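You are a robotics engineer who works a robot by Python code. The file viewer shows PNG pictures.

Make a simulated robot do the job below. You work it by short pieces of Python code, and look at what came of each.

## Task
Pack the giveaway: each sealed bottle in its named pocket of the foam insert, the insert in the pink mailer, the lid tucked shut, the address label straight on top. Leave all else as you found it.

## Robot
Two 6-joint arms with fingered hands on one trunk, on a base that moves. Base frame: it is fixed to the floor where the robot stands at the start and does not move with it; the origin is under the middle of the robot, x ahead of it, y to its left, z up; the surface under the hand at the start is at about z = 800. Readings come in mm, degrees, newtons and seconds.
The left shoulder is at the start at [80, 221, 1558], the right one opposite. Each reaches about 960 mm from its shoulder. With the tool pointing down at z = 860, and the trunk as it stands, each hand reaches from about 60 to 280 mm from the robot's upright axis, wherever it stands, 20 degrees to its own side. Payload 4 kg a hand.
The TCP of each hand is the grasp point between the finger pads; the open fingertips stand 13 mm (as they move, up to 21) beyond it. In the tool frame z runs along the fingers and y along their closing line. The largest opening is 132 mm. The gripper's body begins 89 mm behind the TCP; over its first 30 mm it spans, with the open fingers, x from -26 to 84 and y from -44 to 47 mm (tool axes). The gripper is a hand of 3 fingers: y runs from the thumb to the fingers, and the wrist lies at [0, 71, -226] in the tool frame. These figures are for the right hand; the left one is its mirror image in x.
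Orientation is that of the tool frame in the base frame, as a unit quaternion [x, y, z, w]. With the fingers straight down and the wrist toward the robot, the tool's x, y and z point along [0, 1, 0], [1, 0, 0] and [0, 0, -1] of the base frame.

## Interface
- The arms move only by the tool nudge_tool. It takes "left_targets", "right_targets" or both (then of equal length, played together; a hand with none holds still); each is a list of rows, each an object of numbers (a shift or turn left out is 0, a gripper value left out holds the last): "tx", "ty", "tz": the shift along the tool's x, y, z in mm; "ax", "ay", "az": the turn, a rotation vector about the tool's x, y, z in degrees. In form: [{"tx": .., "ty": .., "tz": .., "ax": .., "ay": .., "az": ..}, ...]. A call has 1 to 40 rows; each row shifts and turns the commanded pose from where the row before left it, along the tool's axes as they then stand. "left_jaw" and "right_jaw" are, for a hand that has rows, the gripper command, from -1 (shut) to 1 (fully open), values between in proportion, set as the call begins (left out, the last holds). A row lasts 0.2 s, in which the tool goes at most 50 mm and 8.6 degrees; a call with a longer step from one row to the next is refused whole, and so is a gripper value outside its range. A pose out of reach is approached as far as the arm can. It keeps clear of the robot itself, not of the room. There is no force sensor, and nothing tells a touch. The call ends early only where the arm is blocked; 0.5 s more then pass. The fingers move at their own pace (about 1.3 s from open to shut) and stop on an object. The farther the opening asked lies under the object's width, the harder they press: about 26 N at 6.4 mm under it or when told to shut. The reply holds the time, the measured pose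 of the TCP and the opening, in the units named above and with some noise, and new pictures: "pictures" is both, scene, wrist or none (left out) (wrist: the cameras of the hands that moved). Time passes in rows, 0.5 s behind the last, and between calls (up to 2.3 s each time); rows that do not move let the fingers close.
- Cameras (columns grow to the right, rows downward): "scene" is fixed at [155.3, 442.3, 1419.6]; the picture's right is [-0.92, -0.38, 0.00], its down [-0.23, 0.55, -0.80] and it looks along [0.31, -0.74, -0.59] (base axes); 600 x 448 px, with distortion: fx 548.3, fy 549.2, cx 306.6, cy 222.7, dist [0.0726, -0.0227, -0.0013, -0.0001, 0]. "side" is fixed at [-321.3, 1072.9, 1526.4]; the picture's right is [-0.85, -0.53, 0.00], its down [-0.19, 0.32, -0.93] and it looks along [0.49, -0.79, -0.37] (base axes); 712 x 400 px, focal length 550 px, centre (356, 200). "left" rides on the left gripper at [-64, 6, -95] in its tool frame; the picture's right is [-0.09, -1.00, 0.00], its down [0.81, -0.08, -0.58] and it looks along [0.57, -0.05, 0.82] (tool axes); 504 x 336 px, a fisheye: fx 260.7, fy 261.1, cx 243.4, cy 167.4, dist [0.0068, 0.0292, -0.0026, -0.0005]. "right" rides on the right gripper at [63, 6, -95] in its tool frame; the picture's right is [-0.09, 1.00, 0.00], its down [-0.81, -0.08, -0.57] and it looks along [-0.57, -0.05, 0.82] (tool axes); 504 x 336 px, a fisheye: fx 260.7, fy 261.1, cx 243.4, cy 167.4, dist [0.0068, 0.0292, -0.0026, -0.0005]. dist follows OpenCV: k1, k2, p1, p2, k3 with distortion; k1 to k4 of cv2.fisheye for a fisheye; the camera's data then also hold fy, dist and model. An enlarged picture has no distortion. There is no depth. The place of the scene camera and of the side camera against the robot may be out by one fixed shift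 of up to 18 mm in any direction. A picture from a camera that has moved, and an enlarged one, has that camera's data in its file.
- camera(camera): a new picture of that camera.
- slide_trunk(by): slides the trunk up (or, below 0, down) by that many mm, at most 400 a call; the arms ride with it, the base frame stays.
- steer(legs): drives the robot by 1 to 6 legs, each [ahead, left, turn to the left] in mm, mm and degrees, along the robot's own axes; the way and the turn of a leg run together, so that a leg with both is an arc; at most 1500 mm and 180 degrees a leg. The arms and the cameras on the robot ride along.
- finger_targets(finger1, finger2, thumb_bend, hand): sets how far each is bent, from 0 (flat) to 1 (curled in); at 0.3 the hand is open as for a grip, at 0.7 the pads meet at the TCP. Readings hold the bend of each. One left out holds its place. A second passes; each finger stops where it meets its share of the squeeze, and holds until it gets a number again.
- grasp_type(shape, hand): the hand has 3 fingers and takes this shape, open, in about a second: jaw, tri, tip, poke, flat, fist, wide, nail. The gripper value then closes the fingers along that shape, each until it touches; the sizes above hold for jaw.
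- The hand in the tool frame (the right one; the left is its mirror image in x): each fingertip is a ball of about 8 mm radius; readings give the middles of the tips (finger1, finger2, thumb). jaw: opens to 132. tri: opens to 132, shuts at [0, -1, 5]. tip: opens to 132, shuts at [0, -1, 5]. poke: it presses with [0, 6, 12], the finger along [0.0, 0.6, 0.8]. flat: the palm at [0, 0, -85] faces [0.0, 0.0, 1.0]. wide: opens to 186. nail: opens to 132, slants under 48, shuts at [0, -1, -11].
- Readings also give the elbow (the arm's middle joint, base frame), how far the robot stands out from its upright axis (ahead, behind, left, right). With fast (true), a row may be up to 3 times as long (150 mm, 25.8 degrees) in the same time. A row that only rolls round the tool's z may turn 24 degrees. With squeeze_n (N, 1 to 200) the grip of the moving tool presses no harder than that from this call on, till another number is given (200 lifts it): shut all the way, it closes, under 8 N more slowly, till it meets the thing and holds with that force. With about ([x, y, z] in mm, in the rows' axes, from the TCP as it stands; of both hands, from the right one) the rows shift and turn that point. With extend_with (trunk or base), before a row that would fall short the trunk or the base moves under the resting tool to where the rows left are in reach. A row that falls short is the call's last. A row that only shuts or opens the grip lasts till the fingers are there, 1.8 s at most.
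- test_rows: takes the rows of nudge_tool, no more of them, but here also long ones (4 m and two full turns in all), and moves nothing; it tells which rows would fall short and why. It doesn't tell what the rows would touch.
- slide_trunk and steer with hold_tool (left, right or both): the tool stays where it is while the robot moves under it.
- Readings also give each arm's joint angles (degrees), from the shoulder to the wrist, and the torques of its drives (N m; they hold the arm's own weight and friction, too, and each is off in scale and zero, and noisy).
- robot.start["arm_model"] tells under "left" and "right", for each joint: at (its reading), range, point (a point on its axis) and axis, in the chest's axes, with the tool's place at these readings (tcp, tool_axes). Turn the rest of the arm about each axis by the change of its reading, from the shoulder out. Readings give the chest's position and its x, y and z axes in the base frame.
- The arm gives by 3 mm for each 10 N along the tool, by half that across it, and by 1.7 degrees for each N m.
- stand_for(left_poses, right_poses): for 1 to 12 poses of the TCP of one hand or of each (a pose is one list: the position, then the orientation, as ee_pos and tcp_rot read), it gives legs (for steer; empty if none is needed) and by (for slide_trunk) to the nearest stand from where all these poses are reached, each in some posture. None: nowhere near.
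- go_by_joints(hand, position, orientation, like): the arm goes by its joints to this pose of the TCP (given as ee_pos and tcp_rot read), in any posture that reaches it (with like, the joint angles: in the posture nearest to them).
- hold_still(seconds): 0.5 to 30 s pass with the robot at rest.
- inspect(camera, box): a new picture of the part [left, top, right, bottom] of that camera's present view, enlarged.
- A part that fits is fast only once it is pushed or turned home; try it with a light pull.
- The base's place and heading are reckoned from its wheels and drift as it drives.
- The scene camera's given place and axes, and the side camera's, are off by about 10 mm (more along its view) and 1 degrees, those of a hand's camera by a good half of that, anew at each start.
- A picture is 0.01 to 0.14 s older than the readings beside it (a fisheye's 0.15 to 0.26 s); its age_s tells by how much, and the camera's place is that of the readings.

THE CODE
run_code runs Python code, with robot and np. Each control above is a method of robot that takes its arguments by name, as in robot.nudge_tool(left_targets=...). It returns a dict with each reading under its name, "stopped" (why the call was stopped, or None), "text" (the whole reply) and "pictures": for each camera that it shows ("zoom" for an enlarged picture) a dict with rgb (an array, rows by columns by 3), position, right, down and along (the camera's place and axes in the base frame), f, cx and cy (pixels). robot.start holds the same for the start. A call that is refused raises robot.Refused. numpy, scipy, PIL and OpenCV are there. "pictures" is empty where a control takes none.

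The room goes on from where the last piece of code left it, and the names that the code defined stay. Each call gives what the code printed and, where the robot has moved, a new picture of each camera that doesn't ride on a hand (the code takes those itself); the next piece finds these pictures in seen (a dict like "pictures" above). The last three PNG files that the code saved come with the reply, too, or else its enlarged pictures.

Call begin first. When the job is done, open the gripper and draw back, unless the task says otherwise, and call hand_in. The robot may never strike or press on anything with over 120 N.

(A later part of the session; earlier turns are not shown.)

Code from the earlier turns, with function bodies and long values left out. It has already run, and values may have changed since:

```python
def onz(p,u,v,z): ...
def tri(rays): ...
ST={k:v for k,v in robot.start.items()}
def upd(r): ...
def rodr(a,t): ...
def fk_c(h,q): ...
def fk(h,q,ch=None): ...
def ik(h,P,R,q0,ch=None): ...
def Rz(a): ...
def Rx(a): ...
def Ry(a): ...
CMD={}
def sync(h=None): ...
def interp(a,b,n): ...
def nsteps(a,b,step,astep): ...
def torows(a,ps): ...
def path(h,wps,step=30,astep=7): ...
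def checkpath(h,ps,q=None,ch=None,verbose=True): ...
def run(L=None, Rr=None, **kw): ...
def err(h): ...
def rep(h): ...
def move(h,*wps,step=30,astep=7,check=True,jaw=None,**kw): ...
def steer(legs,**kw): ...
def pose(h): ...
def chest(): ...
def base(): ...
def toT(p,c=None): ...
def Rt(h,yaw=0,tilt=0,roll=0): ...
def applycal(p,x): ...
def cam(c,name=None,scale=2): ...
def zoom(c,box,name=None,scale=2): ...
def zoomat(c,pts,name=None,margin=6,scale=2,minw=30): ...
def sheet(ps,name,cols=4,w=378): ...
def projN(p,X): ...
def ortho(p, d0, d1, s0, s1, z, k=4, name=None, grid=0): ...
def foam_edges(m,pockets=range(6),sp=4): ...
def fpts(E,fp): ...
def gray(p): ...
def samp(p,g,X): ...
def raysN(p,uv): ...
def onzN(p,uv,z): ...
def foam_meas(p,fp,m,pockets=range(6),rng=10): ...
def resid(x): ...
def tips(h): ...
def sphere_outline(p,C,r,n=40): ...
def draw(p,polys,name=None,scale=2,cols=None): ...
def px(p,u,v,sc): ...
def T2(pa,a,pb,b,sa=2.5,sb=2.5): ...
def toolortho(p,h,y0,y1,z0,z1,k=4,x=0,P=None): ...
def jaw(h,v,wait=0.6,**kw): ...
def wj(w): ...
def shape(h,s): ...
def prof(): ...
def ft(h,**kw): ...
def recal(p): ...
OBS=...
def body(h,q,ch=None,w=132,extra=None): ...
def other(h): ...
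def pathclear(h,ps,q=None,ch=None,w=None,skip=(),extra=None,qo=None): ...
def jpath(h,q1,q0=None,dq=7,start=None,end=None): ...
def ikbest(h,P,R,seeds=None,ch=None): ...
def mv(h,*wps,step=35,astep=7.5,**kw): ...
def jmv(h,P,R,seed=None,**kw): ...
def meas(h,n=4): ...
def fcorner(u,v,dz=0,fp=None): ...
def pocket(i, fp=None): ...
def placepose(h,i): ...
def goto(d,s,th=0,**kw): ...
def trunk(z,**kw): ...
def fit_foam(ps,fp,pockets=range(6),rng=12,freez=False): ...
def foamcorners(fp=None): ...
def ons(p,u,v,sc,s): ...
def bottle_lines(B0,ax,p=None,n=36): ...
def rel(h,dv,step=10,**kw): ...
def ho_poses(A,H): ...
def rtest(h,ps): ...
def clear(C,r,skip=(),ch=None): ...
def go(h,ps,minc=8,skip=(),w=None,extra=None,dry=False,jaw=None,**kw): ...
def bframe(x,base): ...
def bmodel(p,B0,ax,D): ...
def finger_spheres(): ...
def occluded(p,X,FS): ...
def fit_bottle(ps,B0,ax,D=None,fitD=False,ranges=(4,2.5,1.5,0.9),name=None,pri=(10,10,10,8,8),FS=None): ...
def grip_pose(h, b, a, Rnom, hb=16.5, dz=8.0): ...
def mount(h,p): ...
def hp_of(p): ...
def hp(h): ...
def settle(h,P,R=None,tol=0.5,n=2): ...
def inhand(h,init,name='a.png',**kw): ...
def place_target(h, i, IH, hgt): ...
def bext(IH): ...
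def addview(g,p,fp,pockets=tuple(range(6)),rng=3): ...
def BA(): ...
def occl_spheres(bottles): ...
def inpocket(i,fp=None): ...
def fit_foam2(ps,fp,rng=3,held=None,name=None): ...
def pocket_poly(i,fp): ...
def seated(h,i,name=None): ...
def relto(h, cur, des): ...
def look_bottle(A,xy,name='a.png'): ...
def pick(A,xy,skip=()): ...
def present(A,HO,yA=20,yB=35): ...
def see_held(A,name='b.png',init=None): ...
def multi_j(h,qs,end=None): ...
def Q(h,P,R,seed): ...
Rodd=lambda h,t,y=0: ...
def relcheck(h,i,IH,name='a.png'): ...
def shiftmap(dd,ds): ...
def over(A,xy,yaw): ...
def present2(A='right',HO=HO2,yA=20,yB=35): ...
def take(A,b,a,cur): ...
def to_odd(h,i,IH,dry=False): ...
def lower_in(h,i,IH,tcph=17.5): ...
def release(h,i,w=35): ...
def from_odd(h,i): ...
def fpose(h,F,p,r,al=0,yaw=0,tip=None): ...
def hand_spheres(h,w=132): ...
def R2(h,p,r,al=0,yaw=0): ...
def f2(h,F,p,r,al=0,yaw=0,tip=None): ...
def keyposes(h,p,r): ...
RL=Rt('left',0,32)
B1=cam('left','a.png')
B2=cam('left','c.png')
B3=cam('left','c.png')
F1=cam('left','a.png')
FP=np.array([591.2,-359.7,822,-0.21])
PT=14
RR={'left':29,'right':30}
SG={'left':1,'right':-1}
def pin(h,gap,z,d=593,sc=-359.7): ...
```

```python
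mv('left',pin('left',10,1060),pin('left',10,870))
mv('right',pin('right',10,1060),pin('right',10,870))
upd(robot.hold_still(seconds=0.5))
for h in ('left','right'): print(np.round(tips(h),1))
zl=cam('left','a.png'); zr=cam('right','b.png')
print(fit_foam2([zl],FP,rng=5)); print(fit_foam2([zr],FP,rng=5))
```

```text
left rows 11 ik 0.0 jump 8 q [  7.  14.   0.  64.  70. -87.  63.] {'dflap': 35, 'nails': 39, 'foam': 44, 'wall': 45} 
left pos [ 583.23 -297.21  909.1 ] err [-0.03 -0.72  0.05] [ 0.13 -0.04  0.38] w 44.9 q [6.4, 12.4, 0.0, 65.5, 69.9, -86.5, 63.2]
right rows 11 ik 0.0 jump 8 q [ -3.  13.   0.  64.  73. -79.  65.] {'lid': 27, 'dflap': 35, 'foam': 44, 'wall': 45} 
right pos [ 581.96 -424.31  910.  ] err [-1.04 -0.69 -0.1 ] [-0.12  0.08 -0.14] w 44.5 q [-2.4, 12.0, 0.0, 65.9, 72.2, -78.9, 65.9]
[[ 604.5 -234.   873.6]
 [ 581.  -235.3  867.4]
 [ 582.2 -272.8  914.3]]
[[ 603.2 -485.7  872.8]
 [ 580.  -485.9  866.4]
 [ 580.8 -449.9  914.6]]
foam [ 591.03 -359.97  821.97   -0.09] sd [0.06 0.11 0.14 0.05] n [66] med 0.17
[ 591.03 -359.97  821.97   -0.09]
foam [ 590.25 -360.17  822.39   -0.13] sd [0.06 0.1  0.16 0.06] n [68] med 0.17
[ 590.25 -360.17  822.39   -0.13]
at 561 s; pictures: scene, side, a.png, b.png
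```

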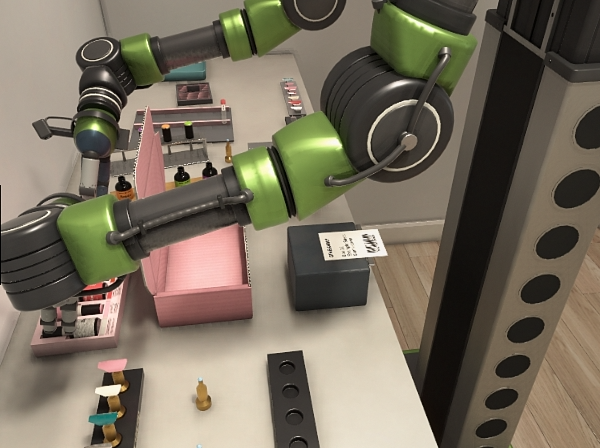

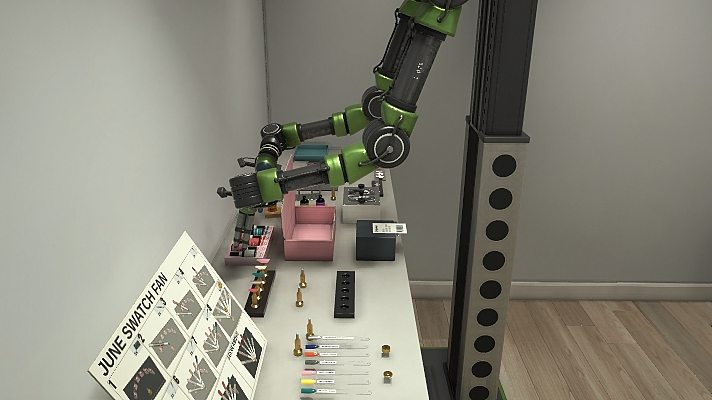

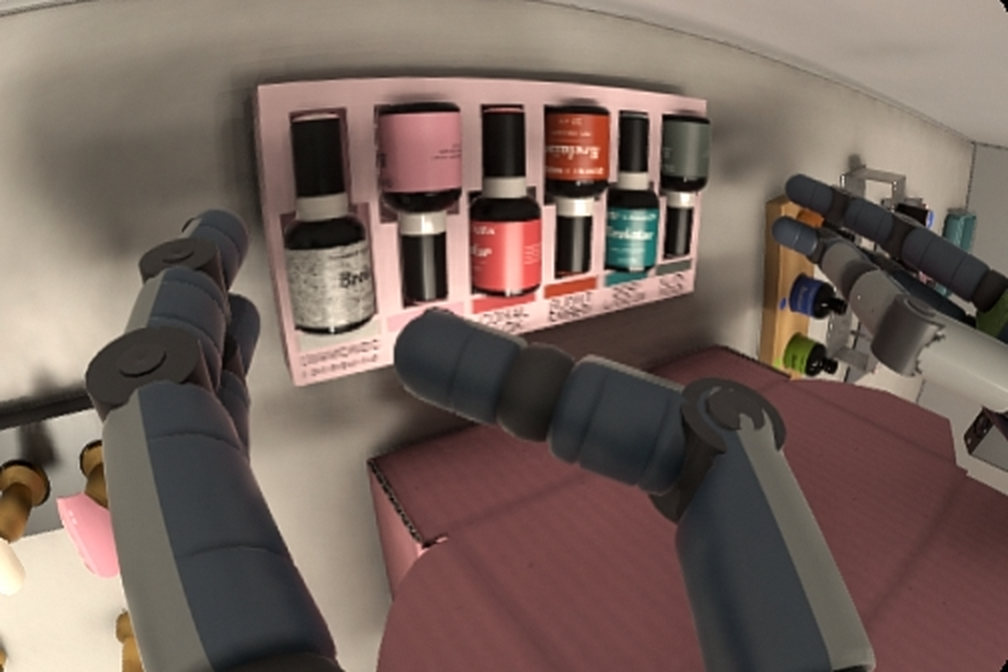

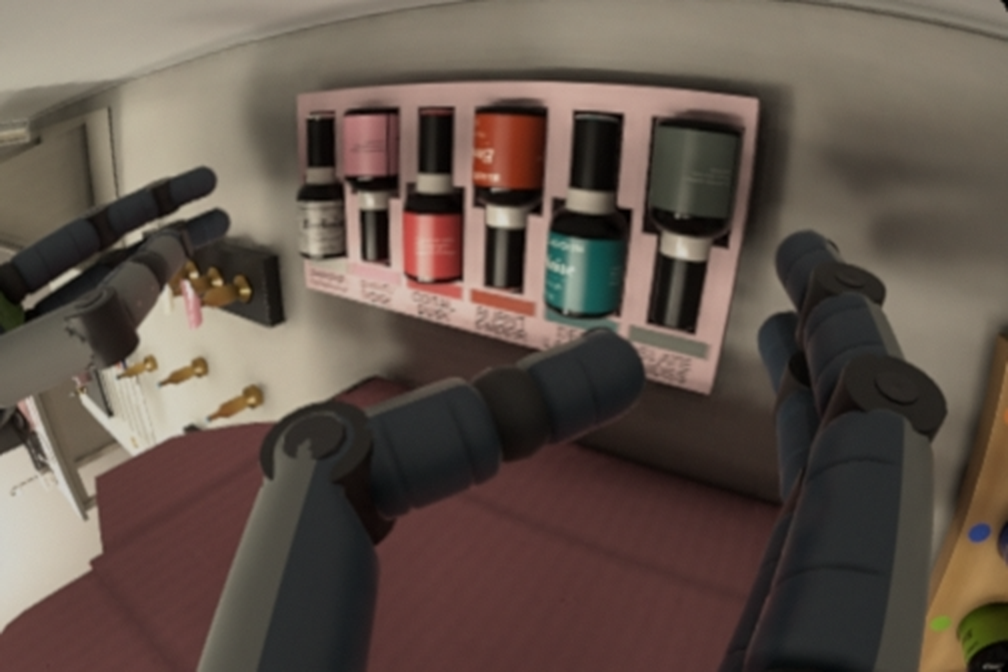

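```python
def chk2(L,Rr,skip=('foam',),verbose=True):
    ql=np.array(ST['left_joint angles'],float); qr=np.array(ST['right_joint angles'],float)
    cl={'left':{},'right':{}}; emax=0; dmin=1e9
    n=max(len(L or []),len(Rr or []))
    for i in range(n):
        B={}
        for h,ps in (('left',L),('right',Rr)):
            q=ql if h=='left' else qr
            if ps:
                q,e=ik(h,ps[i][0],ps[i][1],q); emax=max(emax,e)
                if h=='left': ql=q
                else: qr=q
            B[h]=body(h,q)
            if ps:
                for k,v in clear(*B[h],skip=skip).items(): cl[h][k]=min(cl[h].get(k,1e9),v)
        D=np.linalg.norm(B['left'][0][:,None]-B['right'][0][None],axis=2)-B['left'][1][:,None]-B['right'][1][None]
        dmin=min(dmin,D.min())
    kw={}
    if L: kw['left_targets']=torows(CMD['left'],L)
    if Rr: kw['right_targets']=torows(CMD['right'],Rr)
    t=robot.test_rows(**kw)['text']
    ok='fall short' not in t or 'no row' in t.lower()
    if verbose:
        for h in cl:
            if cl[h]: print(h,{k:round(v) for k,v in sorted(cl[h].items(),key=lambda kv:kv[1])[:4]})
        print('ik',round(emax,1),'hands apart',round(dmin),'|',t[:300])
    mc=min([v for h in cl for v in cl[h].values()])
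    return ok and emax<3,mc,dmin
def lin(a,b,n): return [np.array(a,float)+(np.array(b,float)-np.array(a,float))*k/n for k in range(1,n+1)]
def smooth(a,b,n): return [np.array(a,float)+(np.array(b,float)-np.array(a,float))*(0.5-0.5*np.cos(np.pi*k/n)) for k in range(1,n+1)]
# state of the pinch: centre d,s,z of the line between the ball pairs, tilt, gap (per side)
def pair(x,rl=None,rr=None):
    d,s,z,al,g=x
    out=[]
    for h,r in (('left',rl or RR['left']),('right',rr or RR['right'])):
        F=np.array([d,s,z])+Rx(al)@np.array([0,SG[h]*(115.5+g),0])
        out.append(f2(h,F,PT,r,al))
    return out
def pp(xs):
    ps=[pair(x) for x in xs]; return [p[0] for p in ps],[p[1] for p in ps]
X0=[593,-360,870,0,10]
xs=lin(X0,[593,-360,811,0,10],2)+lin([593,-360,811,0,-3],[593,-360,1085,0,-3],8)+lin([593,-360,1085,0,-3],[415,-380,1085,0,-3],6)+lin([415,-380,1085,0,-3],[415,-380,900,0,-3],6)+lin([415,-380,900,0,-3],[415,-375,846,17,-3],4)
print(chk2(*pp(xs),skip=('foam','box','table')))
xs=lin(X0,[593,-360,811,0,10],4)
L,Rr=pp(xs); ok,mc,dm=chk2(L,Rr,skip=('foam','table'))
print(ok,mc)
```

```text
left {'nails': 0, 'lid': 12, 'dflap': 27, 'wall': 45}
right {'lid': 12, 'dflap': 12, 'dust': 38, 'openb': 40}
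ik 0.0 hands apart 74 | every row is in reach
left fingertips at the last pose, as now bent (base frame): [[504.0, -5.0, 882.0], [483.0, -15.0, 876.0], [510.0, -58.0, 910.0]]
right fingertips at the last pose, as now bent (base frame): [[617.0, -188.0, 816.0], [596.0, -199.0, 810.0], [586.0, -181.0, 865.0]]
(True, 0.23149364949092543, np.float64(73.55639349892287))
left {'nails': 0, 'dflap': 27, 'wall': 45, 'lid': 49}
right {'dflap': 18, 'lid': 27, 'wall': 45, 'openb': 58}
ik 0.0 hands apart 100 | every row is in reach
left fingertips at the last pose, as now bent (base frame): [[638.0, 118.0, 814.0], [618.0, 106.0, 809.0], [639.0, 74.0, 855.0]]
right fingertips at the last pose, as now bent (base frame): [[769.0, -96.0, 814.0], [750.0, -109.0, 808.0], [731.0, -77.0, 855.0]]
True 0.23149364950009854
at 561 s; pictures: scene, side
```

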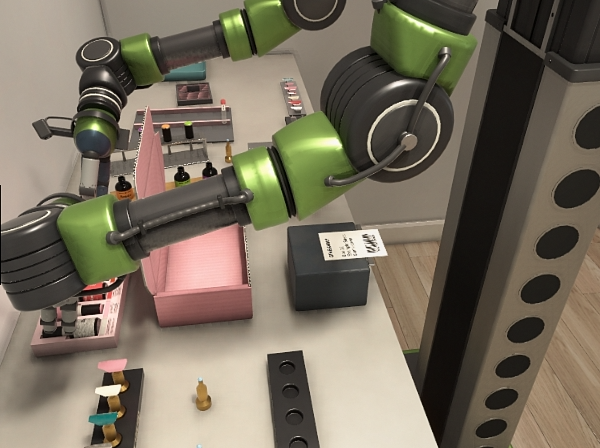

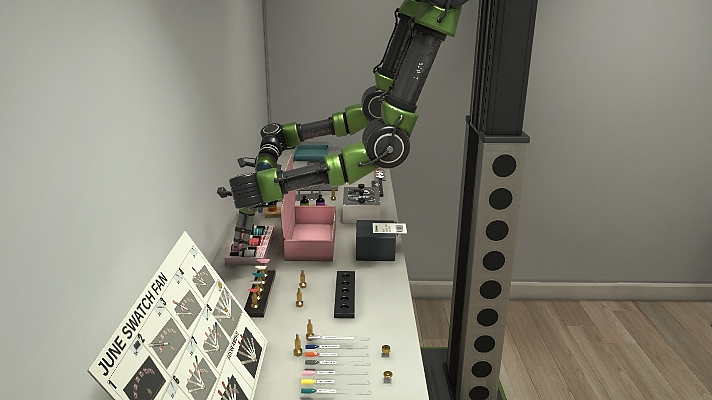

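```python
print(T2(zl,px(zl,95,545,2),B3,px(B3,130,48,2)) if False else '')
zs=zoomat('scene',[[500,-240,800],[570,-160,870]],'c.png')
o1=ortho(zl,490,620,-260,-150,850,k=5,name='a.png',grid=10)
o2=ortho(B3,490,620,-260,-150,850,k=5,name='b.png',grid=10)
```

```text
at 561 s; pictures: c.png, a.png, b.png
```

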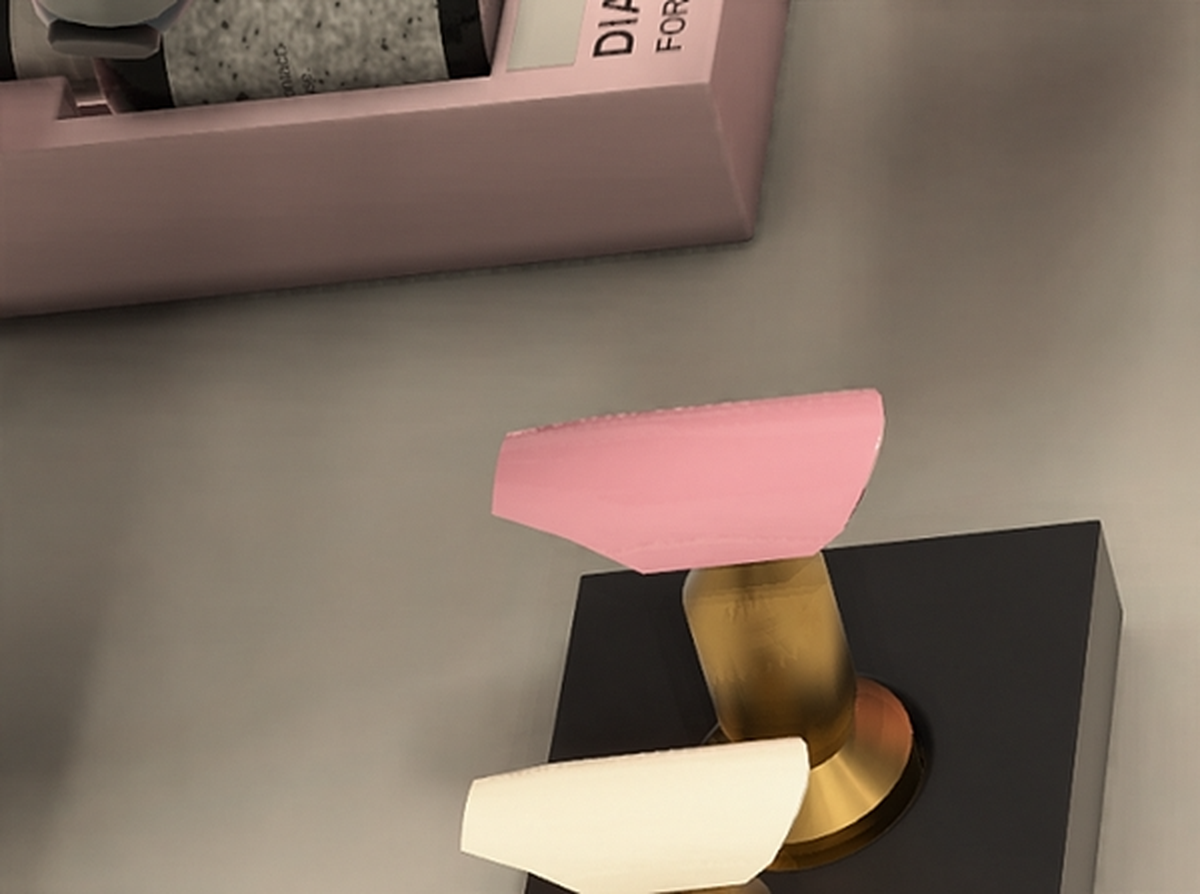

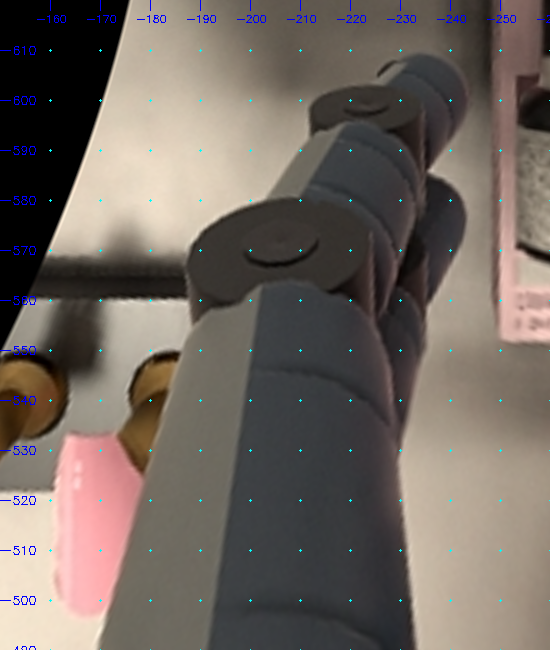

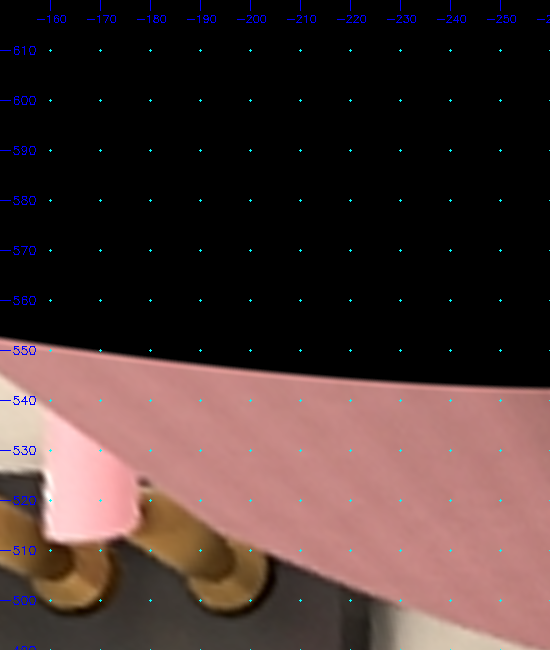

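```python
OBS['nails']=((498,546),(-192,-20),(798,866)); OBS['nailbase']=((498,553),(-208,-20),(798,812))
xs=smooth(X0,[593,-360,811,0,7],6)
L,Rr=pp(xs); ok,mc,dm=chk2(L,Rr,skip=('foam','table'))
assert ok and mc>8
r=run(L,Rr); print(ST['stopped'])
upd(robot.hold_still(seconds=0.5))
X=xs[-1]
def state():
    for h in ('left','right'): print(h,ST[h+'_bend'],np.round(tips(h),1).tolist(),'tq',ST[h+'_joint torques'])
state()
zl=cam('left','a.png'); zr=cam('right','b.png')
def tipsimg(p,h):
    P,R=hp_of(p); return np.array([P+R@np.array([sx,74,5.]) for sx in (-12,12)])
for h,z in (('left',zl),('right',zr)):
    f_=fit_foam2([z],FP,rng=4); t=tipsimg(z,h); print(h,'tips rel foam centre',np.round(t-f_[:3],1).tolist())
```

```text
left {'nailbase': 26, 'dflap': 27, 'nails': 33, 'wall': 45}
right {'dflap': 18, 'lid': 27, 'wall': 45, 'openb': 60}
ik 0.0 hands apart 94 | every row is in reach
left fingertips at the last pose, as now bent (base frame): [[639.0, 115.0, 814.0], [620.0, 103.0, 808.0], [640.0, 71.0, 855.0]]
right fingertips at the last pose, as now bent (base frame): [[768.0, -94.0, 814.0], [748.0, -106.0, 808.0], [730.0, -75.0, 855.0]]
None
left [0.3, 0.3, 0.92] [[605.5, -236.3, 815.6], [582.5, -237.8, 808.6], [583.2, -275.3, 856.0]] tq [-0.89, 11.59, 0.18, 5.91, 0.35, 0.02, -0.04]
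right [0.3, 0.3, 0.92] [[604.1, -482.5, 816.3], [580.9, -482.4, 809.7], [581.7, -446.5, 858.0]] tq [1.2, 13.42, 0.54, 5.49, 0.44, 0.01, -0.22]
foam [ 590.11 -360.94  822.45   -0.15] sd [0.05 0.12 0.11 0.04] n [63] med 0.13
left tips rel foam centre [[13.8, 124.4, -6.5], [-9.4, 124.2, -12.4]]
foam [ 592.08 -359.84  821.75   -0.1 ] sd [0.05 0.1  0.09 0.05] n [68] med 0.14
right tips rel foam centre [[-11.2, -124.6, -13.6], [12.1, -124.7, -7.8]]
at 563 s; pictures: scene, side, a.png, b.png
```

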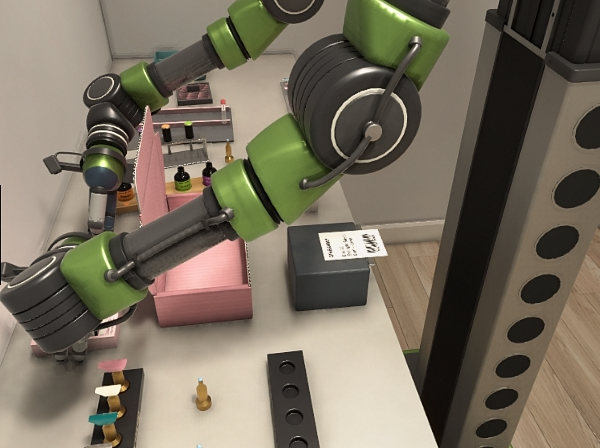

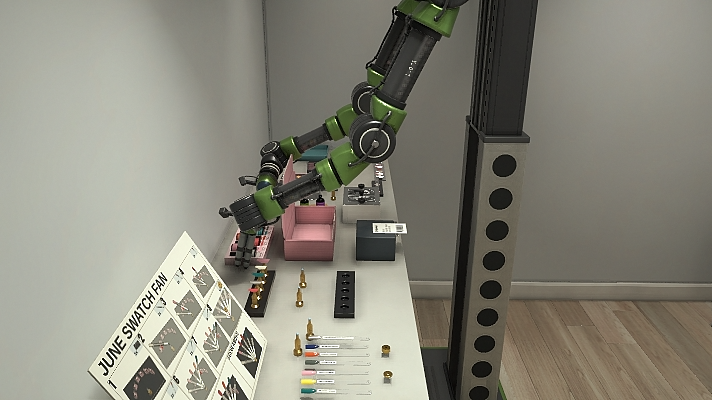

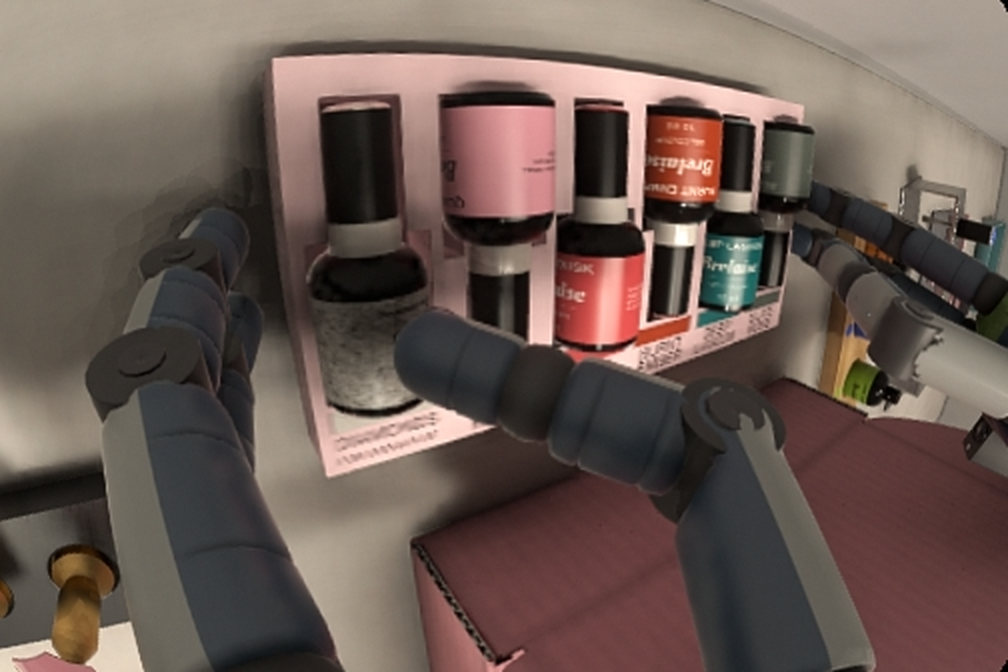

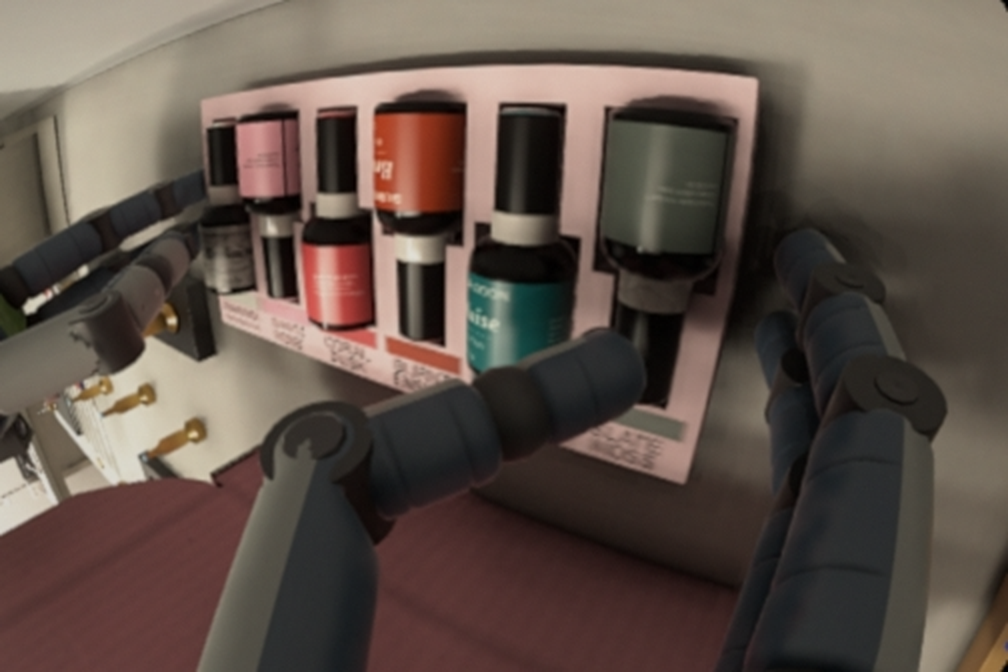

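```python
def go2(xs,skip=('foam','table'),minc=6,verbose=False,**kw):
    global X
    L,Rr=pp(xs); ok,mc,dm=chk2(L,Rr,skip=skip,verbose=verbose)
    assert ok and mc>minc and dm>15,(ok,mc,dm)
    run(L,Rr,**kw); X=list(xs[-1])
    if ST['stopped'] or 'short' in ST['text']: print('!!',ST['stopped'],ST['text'][:400])
for g in (0,-2,-4,-6):
    go2(lin(X,[594.5,-360,810.5,0,g],3 if g==0 else 1)); upd(robot.hold_still(seconds=0.5)); print('gap',g); state()
zl=cam('left','a.png'); zr=cam('right','b.png')
for h,z in (('left',zl),('right',zr)):
    f_=fit_foam2([z],FP,rng=4); t=tipsimg(z,h); print(h,'tips rel foam centre',np.round(t-f_[:3],1).tolist())
```

```text
gap 0
left [0.3, 0.31, 0.92] [[606.9, -243.0, 814.6], [582.6, -246.4, 810.1], [584.6, -282.1, 855.0]] tq [-0.94, 12.16, 0.18, 5.06, 0.42, -0.18, 0.02]
right [0.3, 0.29, 0.92] [[606.6, -475.3, 813.5], [582.0, -477.5, 808.1], [583.2, -438.9, 856.2]] tq [1.69, 11.94, 0.31, 5.32, -0.03, 0.16, -0.14]
gap -2
left [0.3, 0.3, 0.92] [[606.1, -245.7, 815.4], [583.4, -245.8, 808.9], [584.0, -283.8, 856.1]] tq [-2.19, 11.19, -0.06, 4.81, 0.66, -0.14, 0.0]
right [0.3, 0.28, 0.92] [[605.9, -475.3, 815.3], [583.1, -478.0, 810.4], [583.0, -439.3, 857.7]] tq [0.14, 11.78, 0.38, 5.4, 0.58, -0.17, -0.09]
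gap -4
left [0.3, 0.3, 0.92] [[607.1, -245.5, 814.8], [584.0, -244.8, 810.9], [584.6, -284.1, 856.0]] tq [-3.39, 10.72, 0.05, 5.4, 1.05, -0.53, 0.02]
right [0.28, 0.27, 0.92] [[606.6, -473.6, 814.8], [582.8, -474.1, 808.3], [583.5, -436.0, 856.6]] tq [-1.33, 12.2, 0.58, 5.36, 0.6, -0.2, -0.05]
gap -6
left [0.28, 0.28, 0.92] [[607.2, -248.0, 815.2], [584.0, -247.2, 808.6], [584.6, -286.7, 856.6]] tq [-3.97, 11.0, 0.27, 5.03, 1.29, -0.61, -0.12]
right [0.3, 0.29, 0.92] [[605.6, -473.5, 815.8], [582.7, -473.8, 808.6], [582.4, -436.4, 856.9]] tq [-3.23, 12.23, 0.18, 5.37, 1.28, -0.74, -0.12]
foam [ 592.41 -359.74  821.98   -0.07] sd [0.06 0.14 0.1  0.05] n [60] med 0.15
left tips rel foam centre [[15.2, 111.4, -5.2], [-8.0, 111.3, -11.0]]
foam [ 592.03 -359.24  822.26   -0.3 ] sd [0.05 0.1  0.1  0.05] n [64] med 0.12
right tips rel foam centre [[-8.7, -114.3, -13.0], [14.6, -114.4, -7.2]]
at 569 s; pictures: scene, side, a.png, b.png
```

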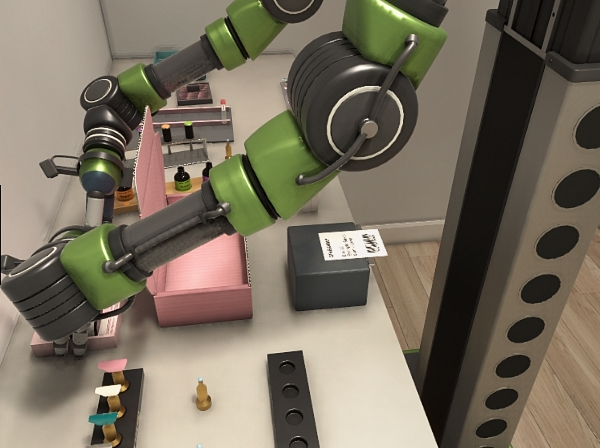

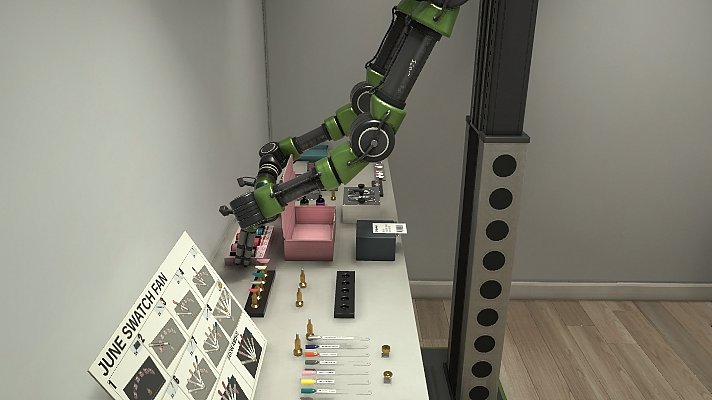

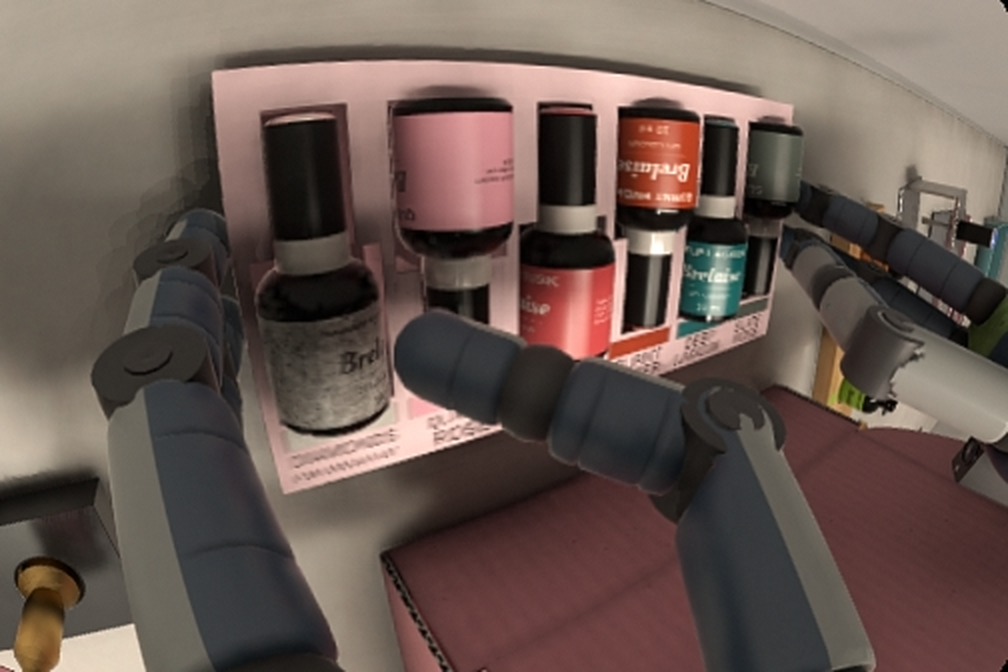

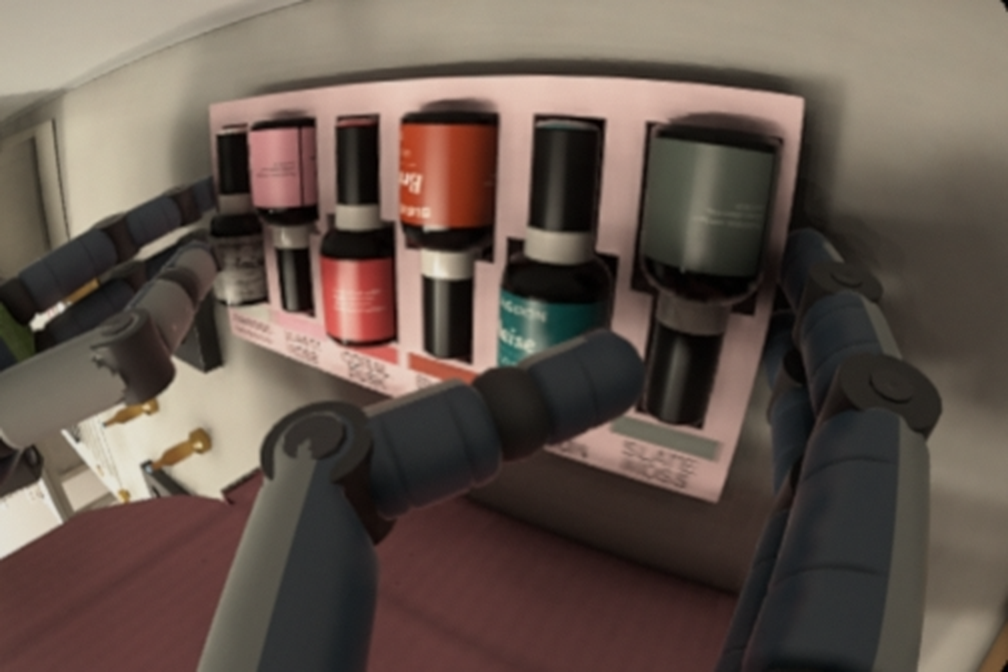

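```python
go2(lin(X,[594.5,-360,810.5,0,-8.5],2)); upd(robot.hold_still(seconds=0.5)); state()
go2(smooth(X,[594.5,-360,826,0,-8.5],5)); upd(robot.hold_still(seconds=1.0)); state()
zl=cam('left','a.png'); zr=cam('right','b.png')
zs=zoomat('side',[[520,-240,790],[660,-240,790],[520,-480,860],[660,-480,860]],'c.png')
for h,z in (('left',zl),('right',zr)):
    f_=fit_foam2([z],FP+[0,0,15,0],rng=4); t=tipsimg(z,h); print(h,'tips rel foam centre',np.round(t-f_[:3],1).tolist())
```

```text
left [0.27, 0.28, 0.92] [[606.2, -247.9, 815.4], [582.3, -247.5, 809.7], [583.2, -288.3, 856.5]] tq [-5.41, 10.82, 0.29, 5.45, 1.83, -0.95, -0.01]
right [0.28, 0.27, 0.92] [[607.3, -475.8, 814.3], [583.3, -474.6, 807.4], [583.8, -435.2, 856.1]] tq [-2.26, 12.34, 0.24, 4.54, 0.88, -0.58, -0.15]
left [0.28, 0.29, 0.92] [[606.0, -247.8, 827.4], [582.8, -247.1, 821.8], [583.8, -286.8, 869.3]] tq [-5.73, 13.44, 0.06, 7.15, 2.58, -1.17, -0.19]
right [0.26, 0.27, 0.92] [[605.2, -475.9, 826.8], [581.5, -476.8, 822.7], [582.9, -435.4, 869.7]] tq [-4.31, 14.46, 0.37, 7.6, 2.36, -1.28, -0.21]
foam [ 588.91 -360.24  835.49    0.04] sd [0.06 0.38 0.14 0.06] n [42] med 0.13
left tips rel foam centre [[15.2, 111.4, -6.1], [-8.1, 111.3, -11.8]]
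foam [ 590.49 -361.16  834.64    0.02] sd [0.06 0.11 0.16 0.06] n [50] med 0.10
right tips rel foam centre [[-8.3, -109.8, -13.2], [15.0, -109.9, -7.3]]
at 573 s; pictures: scene, side, a.png, b.png, c.png
```

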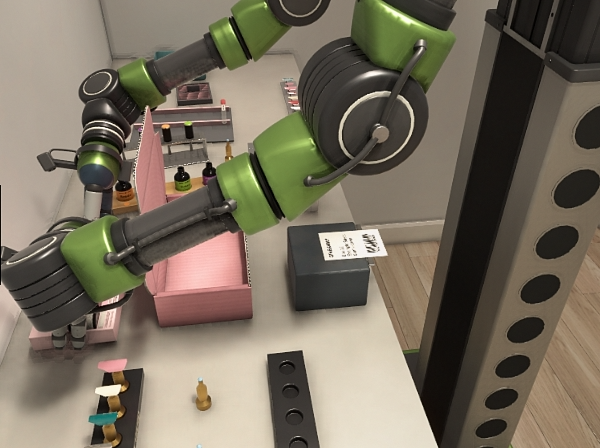

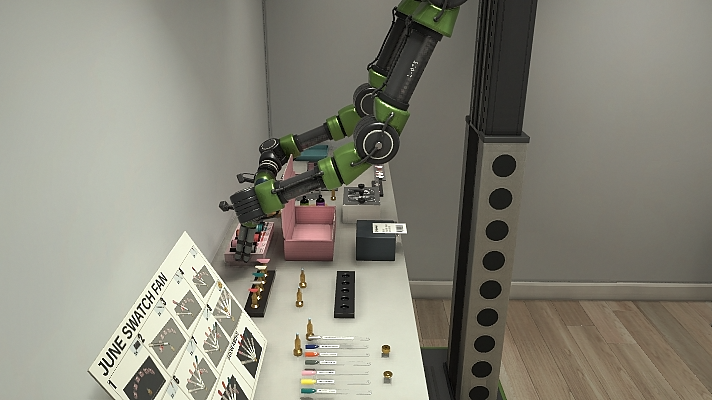

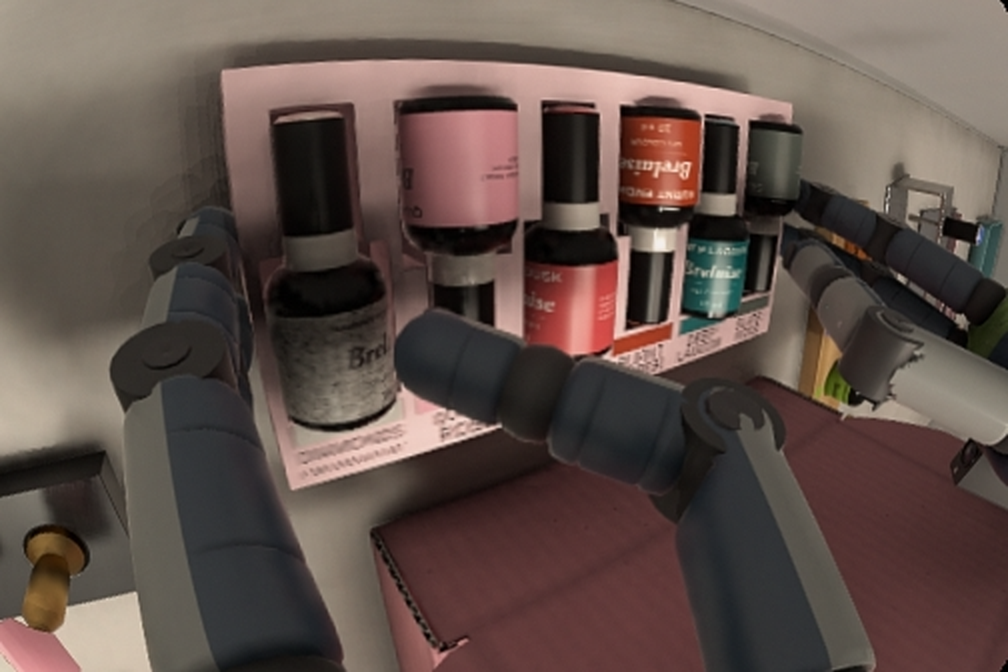

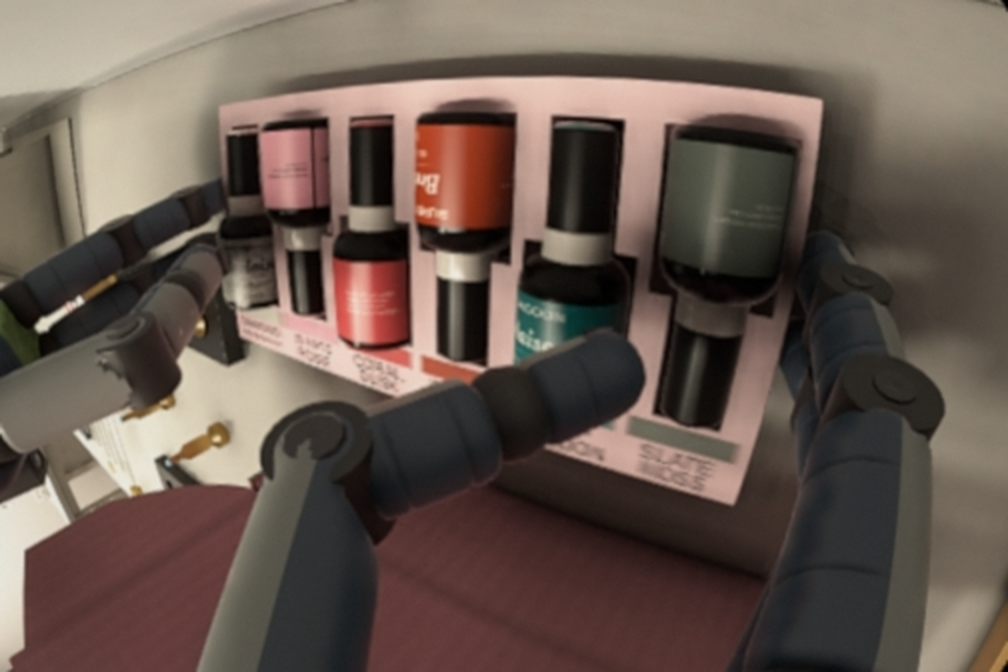

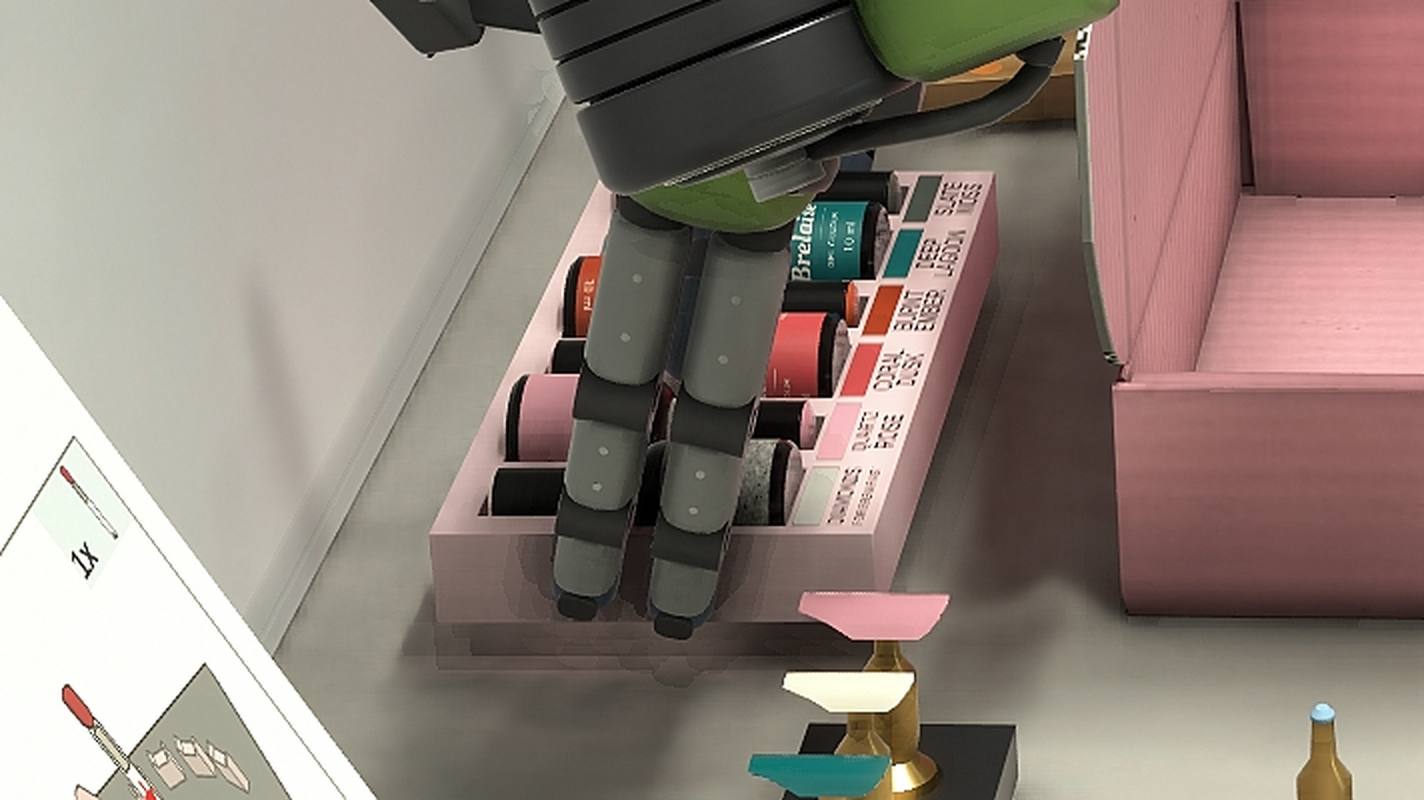

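```python
def infoam(names=('a.png','b.png'),zg=None):
    global zl,zr
    zl=cam('left',names[0]); zr=cam('right',names[1]); out=[]
    for h,z in (('left',zl),('right',zr)):
        t=tipsimg(z,h); m=t.mean(0)
        g=np.array([m[0]-3.5,m[1]-SG[h]*111,m[2]+9.5,0])
        f_=fit_foam2([z],g,rng=4); print(h,'tips rel foam centre',np.round(t-f_[:3],1).tolist()); out.append(f_)
    return out
upd(robot.hold_still(seconds=6)); state(); infoam()
go2(smooth(X,[594.5,-360,845,0,-8.5],5)); upd(robot.hold_still(seconds=1.0)); state(); infoam()
```

```text
left [0.28, 0.29, 0.92] [[606.0, -247.8, 827.3], [582.8, -247.1, 821.7], [583.8, -286.8, 869.2]] tq [-6.19, 13.49, 0.0, 7.26, 2.56, -1.15, -0.17]
right [0.26, 0.27, 0.92] [[605.2, -475.9, 826.7], [581.5, -476.8, 822.6], [582.9, -435.4, 869.6]] tq [-4.53, 14.73, 0.01, 7.57, 2.39, -1.36, -0.19]
foam [ 588.93 -362.05  835.     -0.01] sd [0.06 0.14 0.13 0.05] n [60] med 0.16
left tips rel foam centre [[15.2, 113.2, -5.7], [-8.1, 113.1, -11.4]]
foam [ 590.43 -361.28  834.04    0.11] sd [0.05 0.11 0.11 0.05] n [62] med 0.12
right tips rel foam centre [[-8.2, -109.6, -12.7], [15.1, -109.8, -6.8]]
left [0.28, 0.29, 0.92] [[606.8, -250.6, 845.3], [583.6, -250.0, 839.8], [584.7, -289.8, 887.1]] tq [-6.41, 13.64, 0.06, 7.55, 2.84, -1.07, -0.2]
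right [0.26, 0.26, 0.92] [[606.6, -476.9, 846.4], [582.2, -476.5, 840.7], [583.5, -435.0, 888.3]] tq [-4.63, 14.34, 0.25, 7.77, 2.63, -1.23, -0.23]
foam [ 591.06 -361.8   852.29   -0.04] sd [0.05 0.26 0.12 0.05] n [60] med 0.12
left tips rel foam centre [[15.3, 112.0, -5.5], [-8.0, 111.9, -11.2]]
foam [ 590.3  -360.99  853.64   -0.08] sd [0.06 0.12 0.1  0.05] n [59] med 0.11
right tips rel foam centre [[-8.6, -108.9, -13.0], [14.7, -109.1, -7.3]]
at 581 s; pictures: scene, side, a.png, b.png
```

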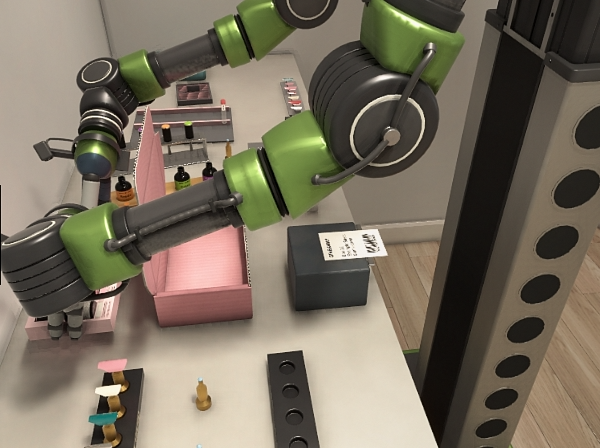

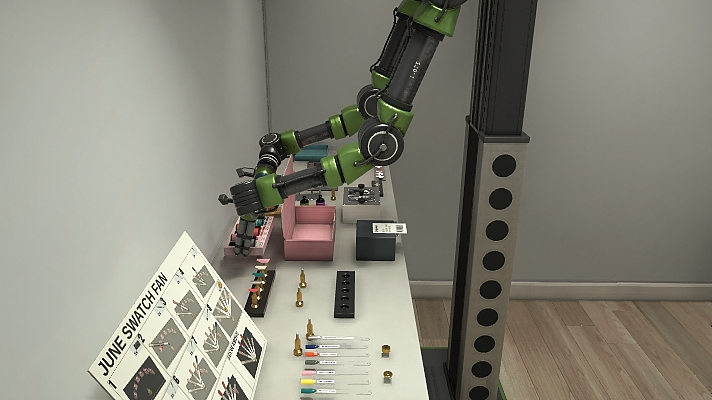

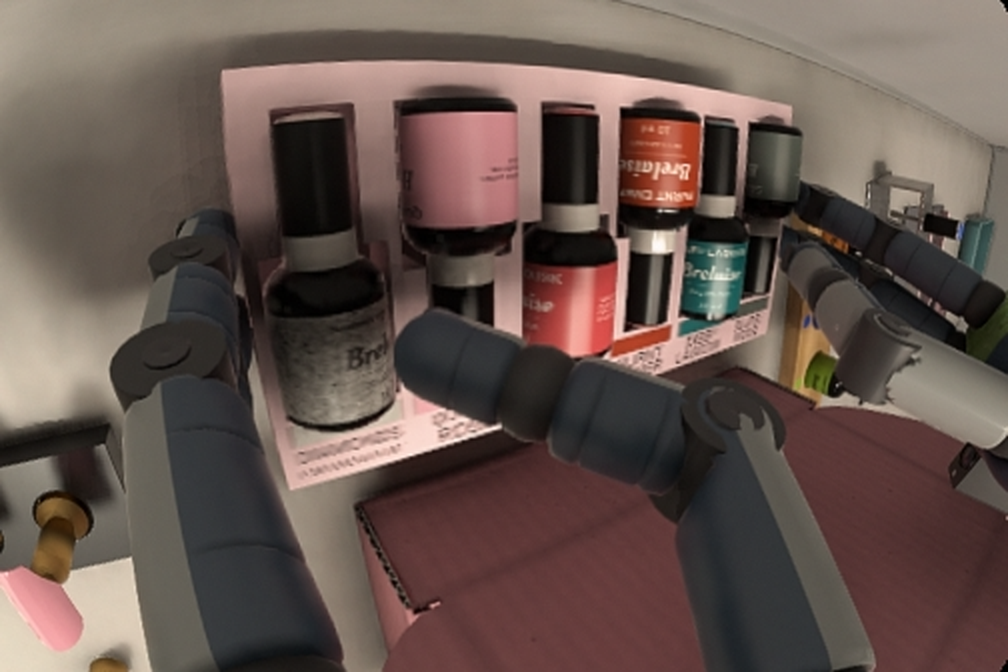

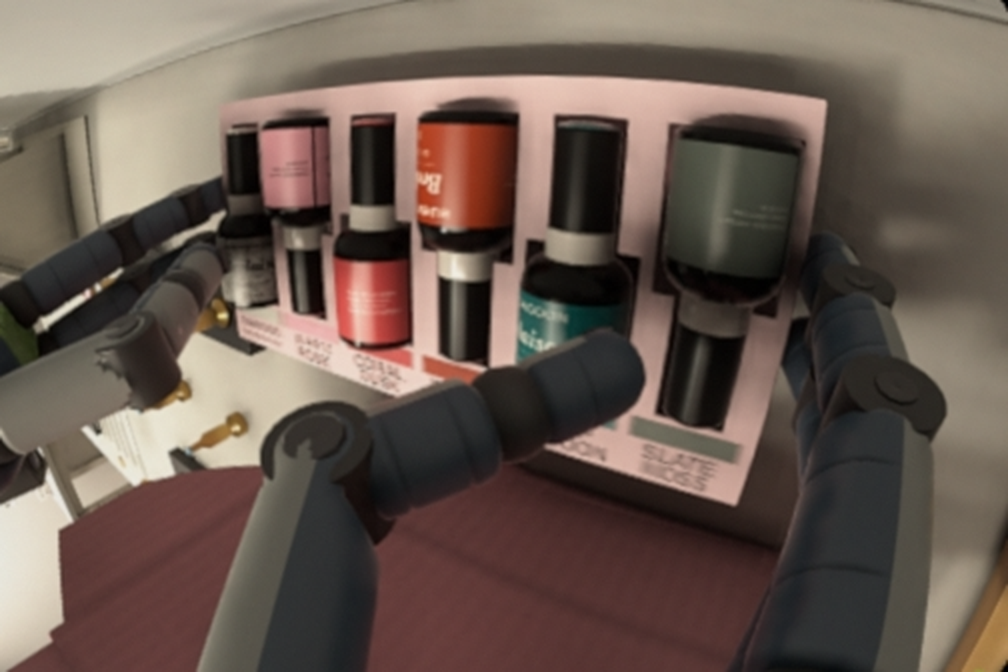

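```python
def brief():
    tl,tr=tips('left'),tips('right')
    print('X',np.round(X,1),'bend',ST['left_bend'][:2],ST['right_bend'][:2],'span',np.round(tl[:2,1]-tr[:2,1],1),'z',np.round([tl[:2,2].mean(),tr[:2,2].mean()],1),'tq1',ST['left_joint torques'][0],ST['right_joint torques'][0],'tq5',ST['left_joint torques'][4:6],ST['right_joint torques'][4:6],'chest',round(chest()[0][2]))
for z in (920,1000,1088):
    go2(smooth(X,[594.5,-360,z,0,-8.5],10)); brief()
    assert ST['left_joint torques'][0]<-3.5 and ST['right_joint torques'][0]<-2
infoam()
```

```text
X [ 594.5 -360.   920.     0.    -8.5] bend [0.28, 0.29] [0.26, 0.26] span [225.2 226.6] z [918.1 918.8] tq1 -6.19 -4.8 tq5 [2.98, -0.44] [2.74, -0.44] chest 1536
X [ 594.5 -360.  1000.     0.    -8.5] bend [0.28, 0.29] [0.26, 0.26] span [225.4 226.9] z [996.8 997.9] tq1 -5.41 -3.76 tq5 [2.88, 0.23] [2.75, 0.19] chest 1536
X [ 594.5 -360.  1088.     0.    -8.5] bend [0.28, 0.29] [0.26, 0.26] span [225.9 227.4] z [1086.8 1087.7] tq1 -5.48 -3.56 tq5 [2.71, 0.81] [2.65, 0.84] chest 1536
foam [ 588.38 -362.18 1095.61   -0.06] sd [0.06 0.38 0.13 0.05] n [49] med 0.15
left tips rel foam centre [[15.5, 112.7, -5.5], [-7.8, 112.6, -11.2]]
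foam [ 591.33 -361.63 1095.61    0.15] sd [0.07 0.18 0.16 0.06] n [37] med 0.10
right tips rel foam centre [[-8.1, -109.8, -12.2], [15.2, -110.0, -6.4]]
at 588 s; pictures: scene, side, a.png, b.png
```

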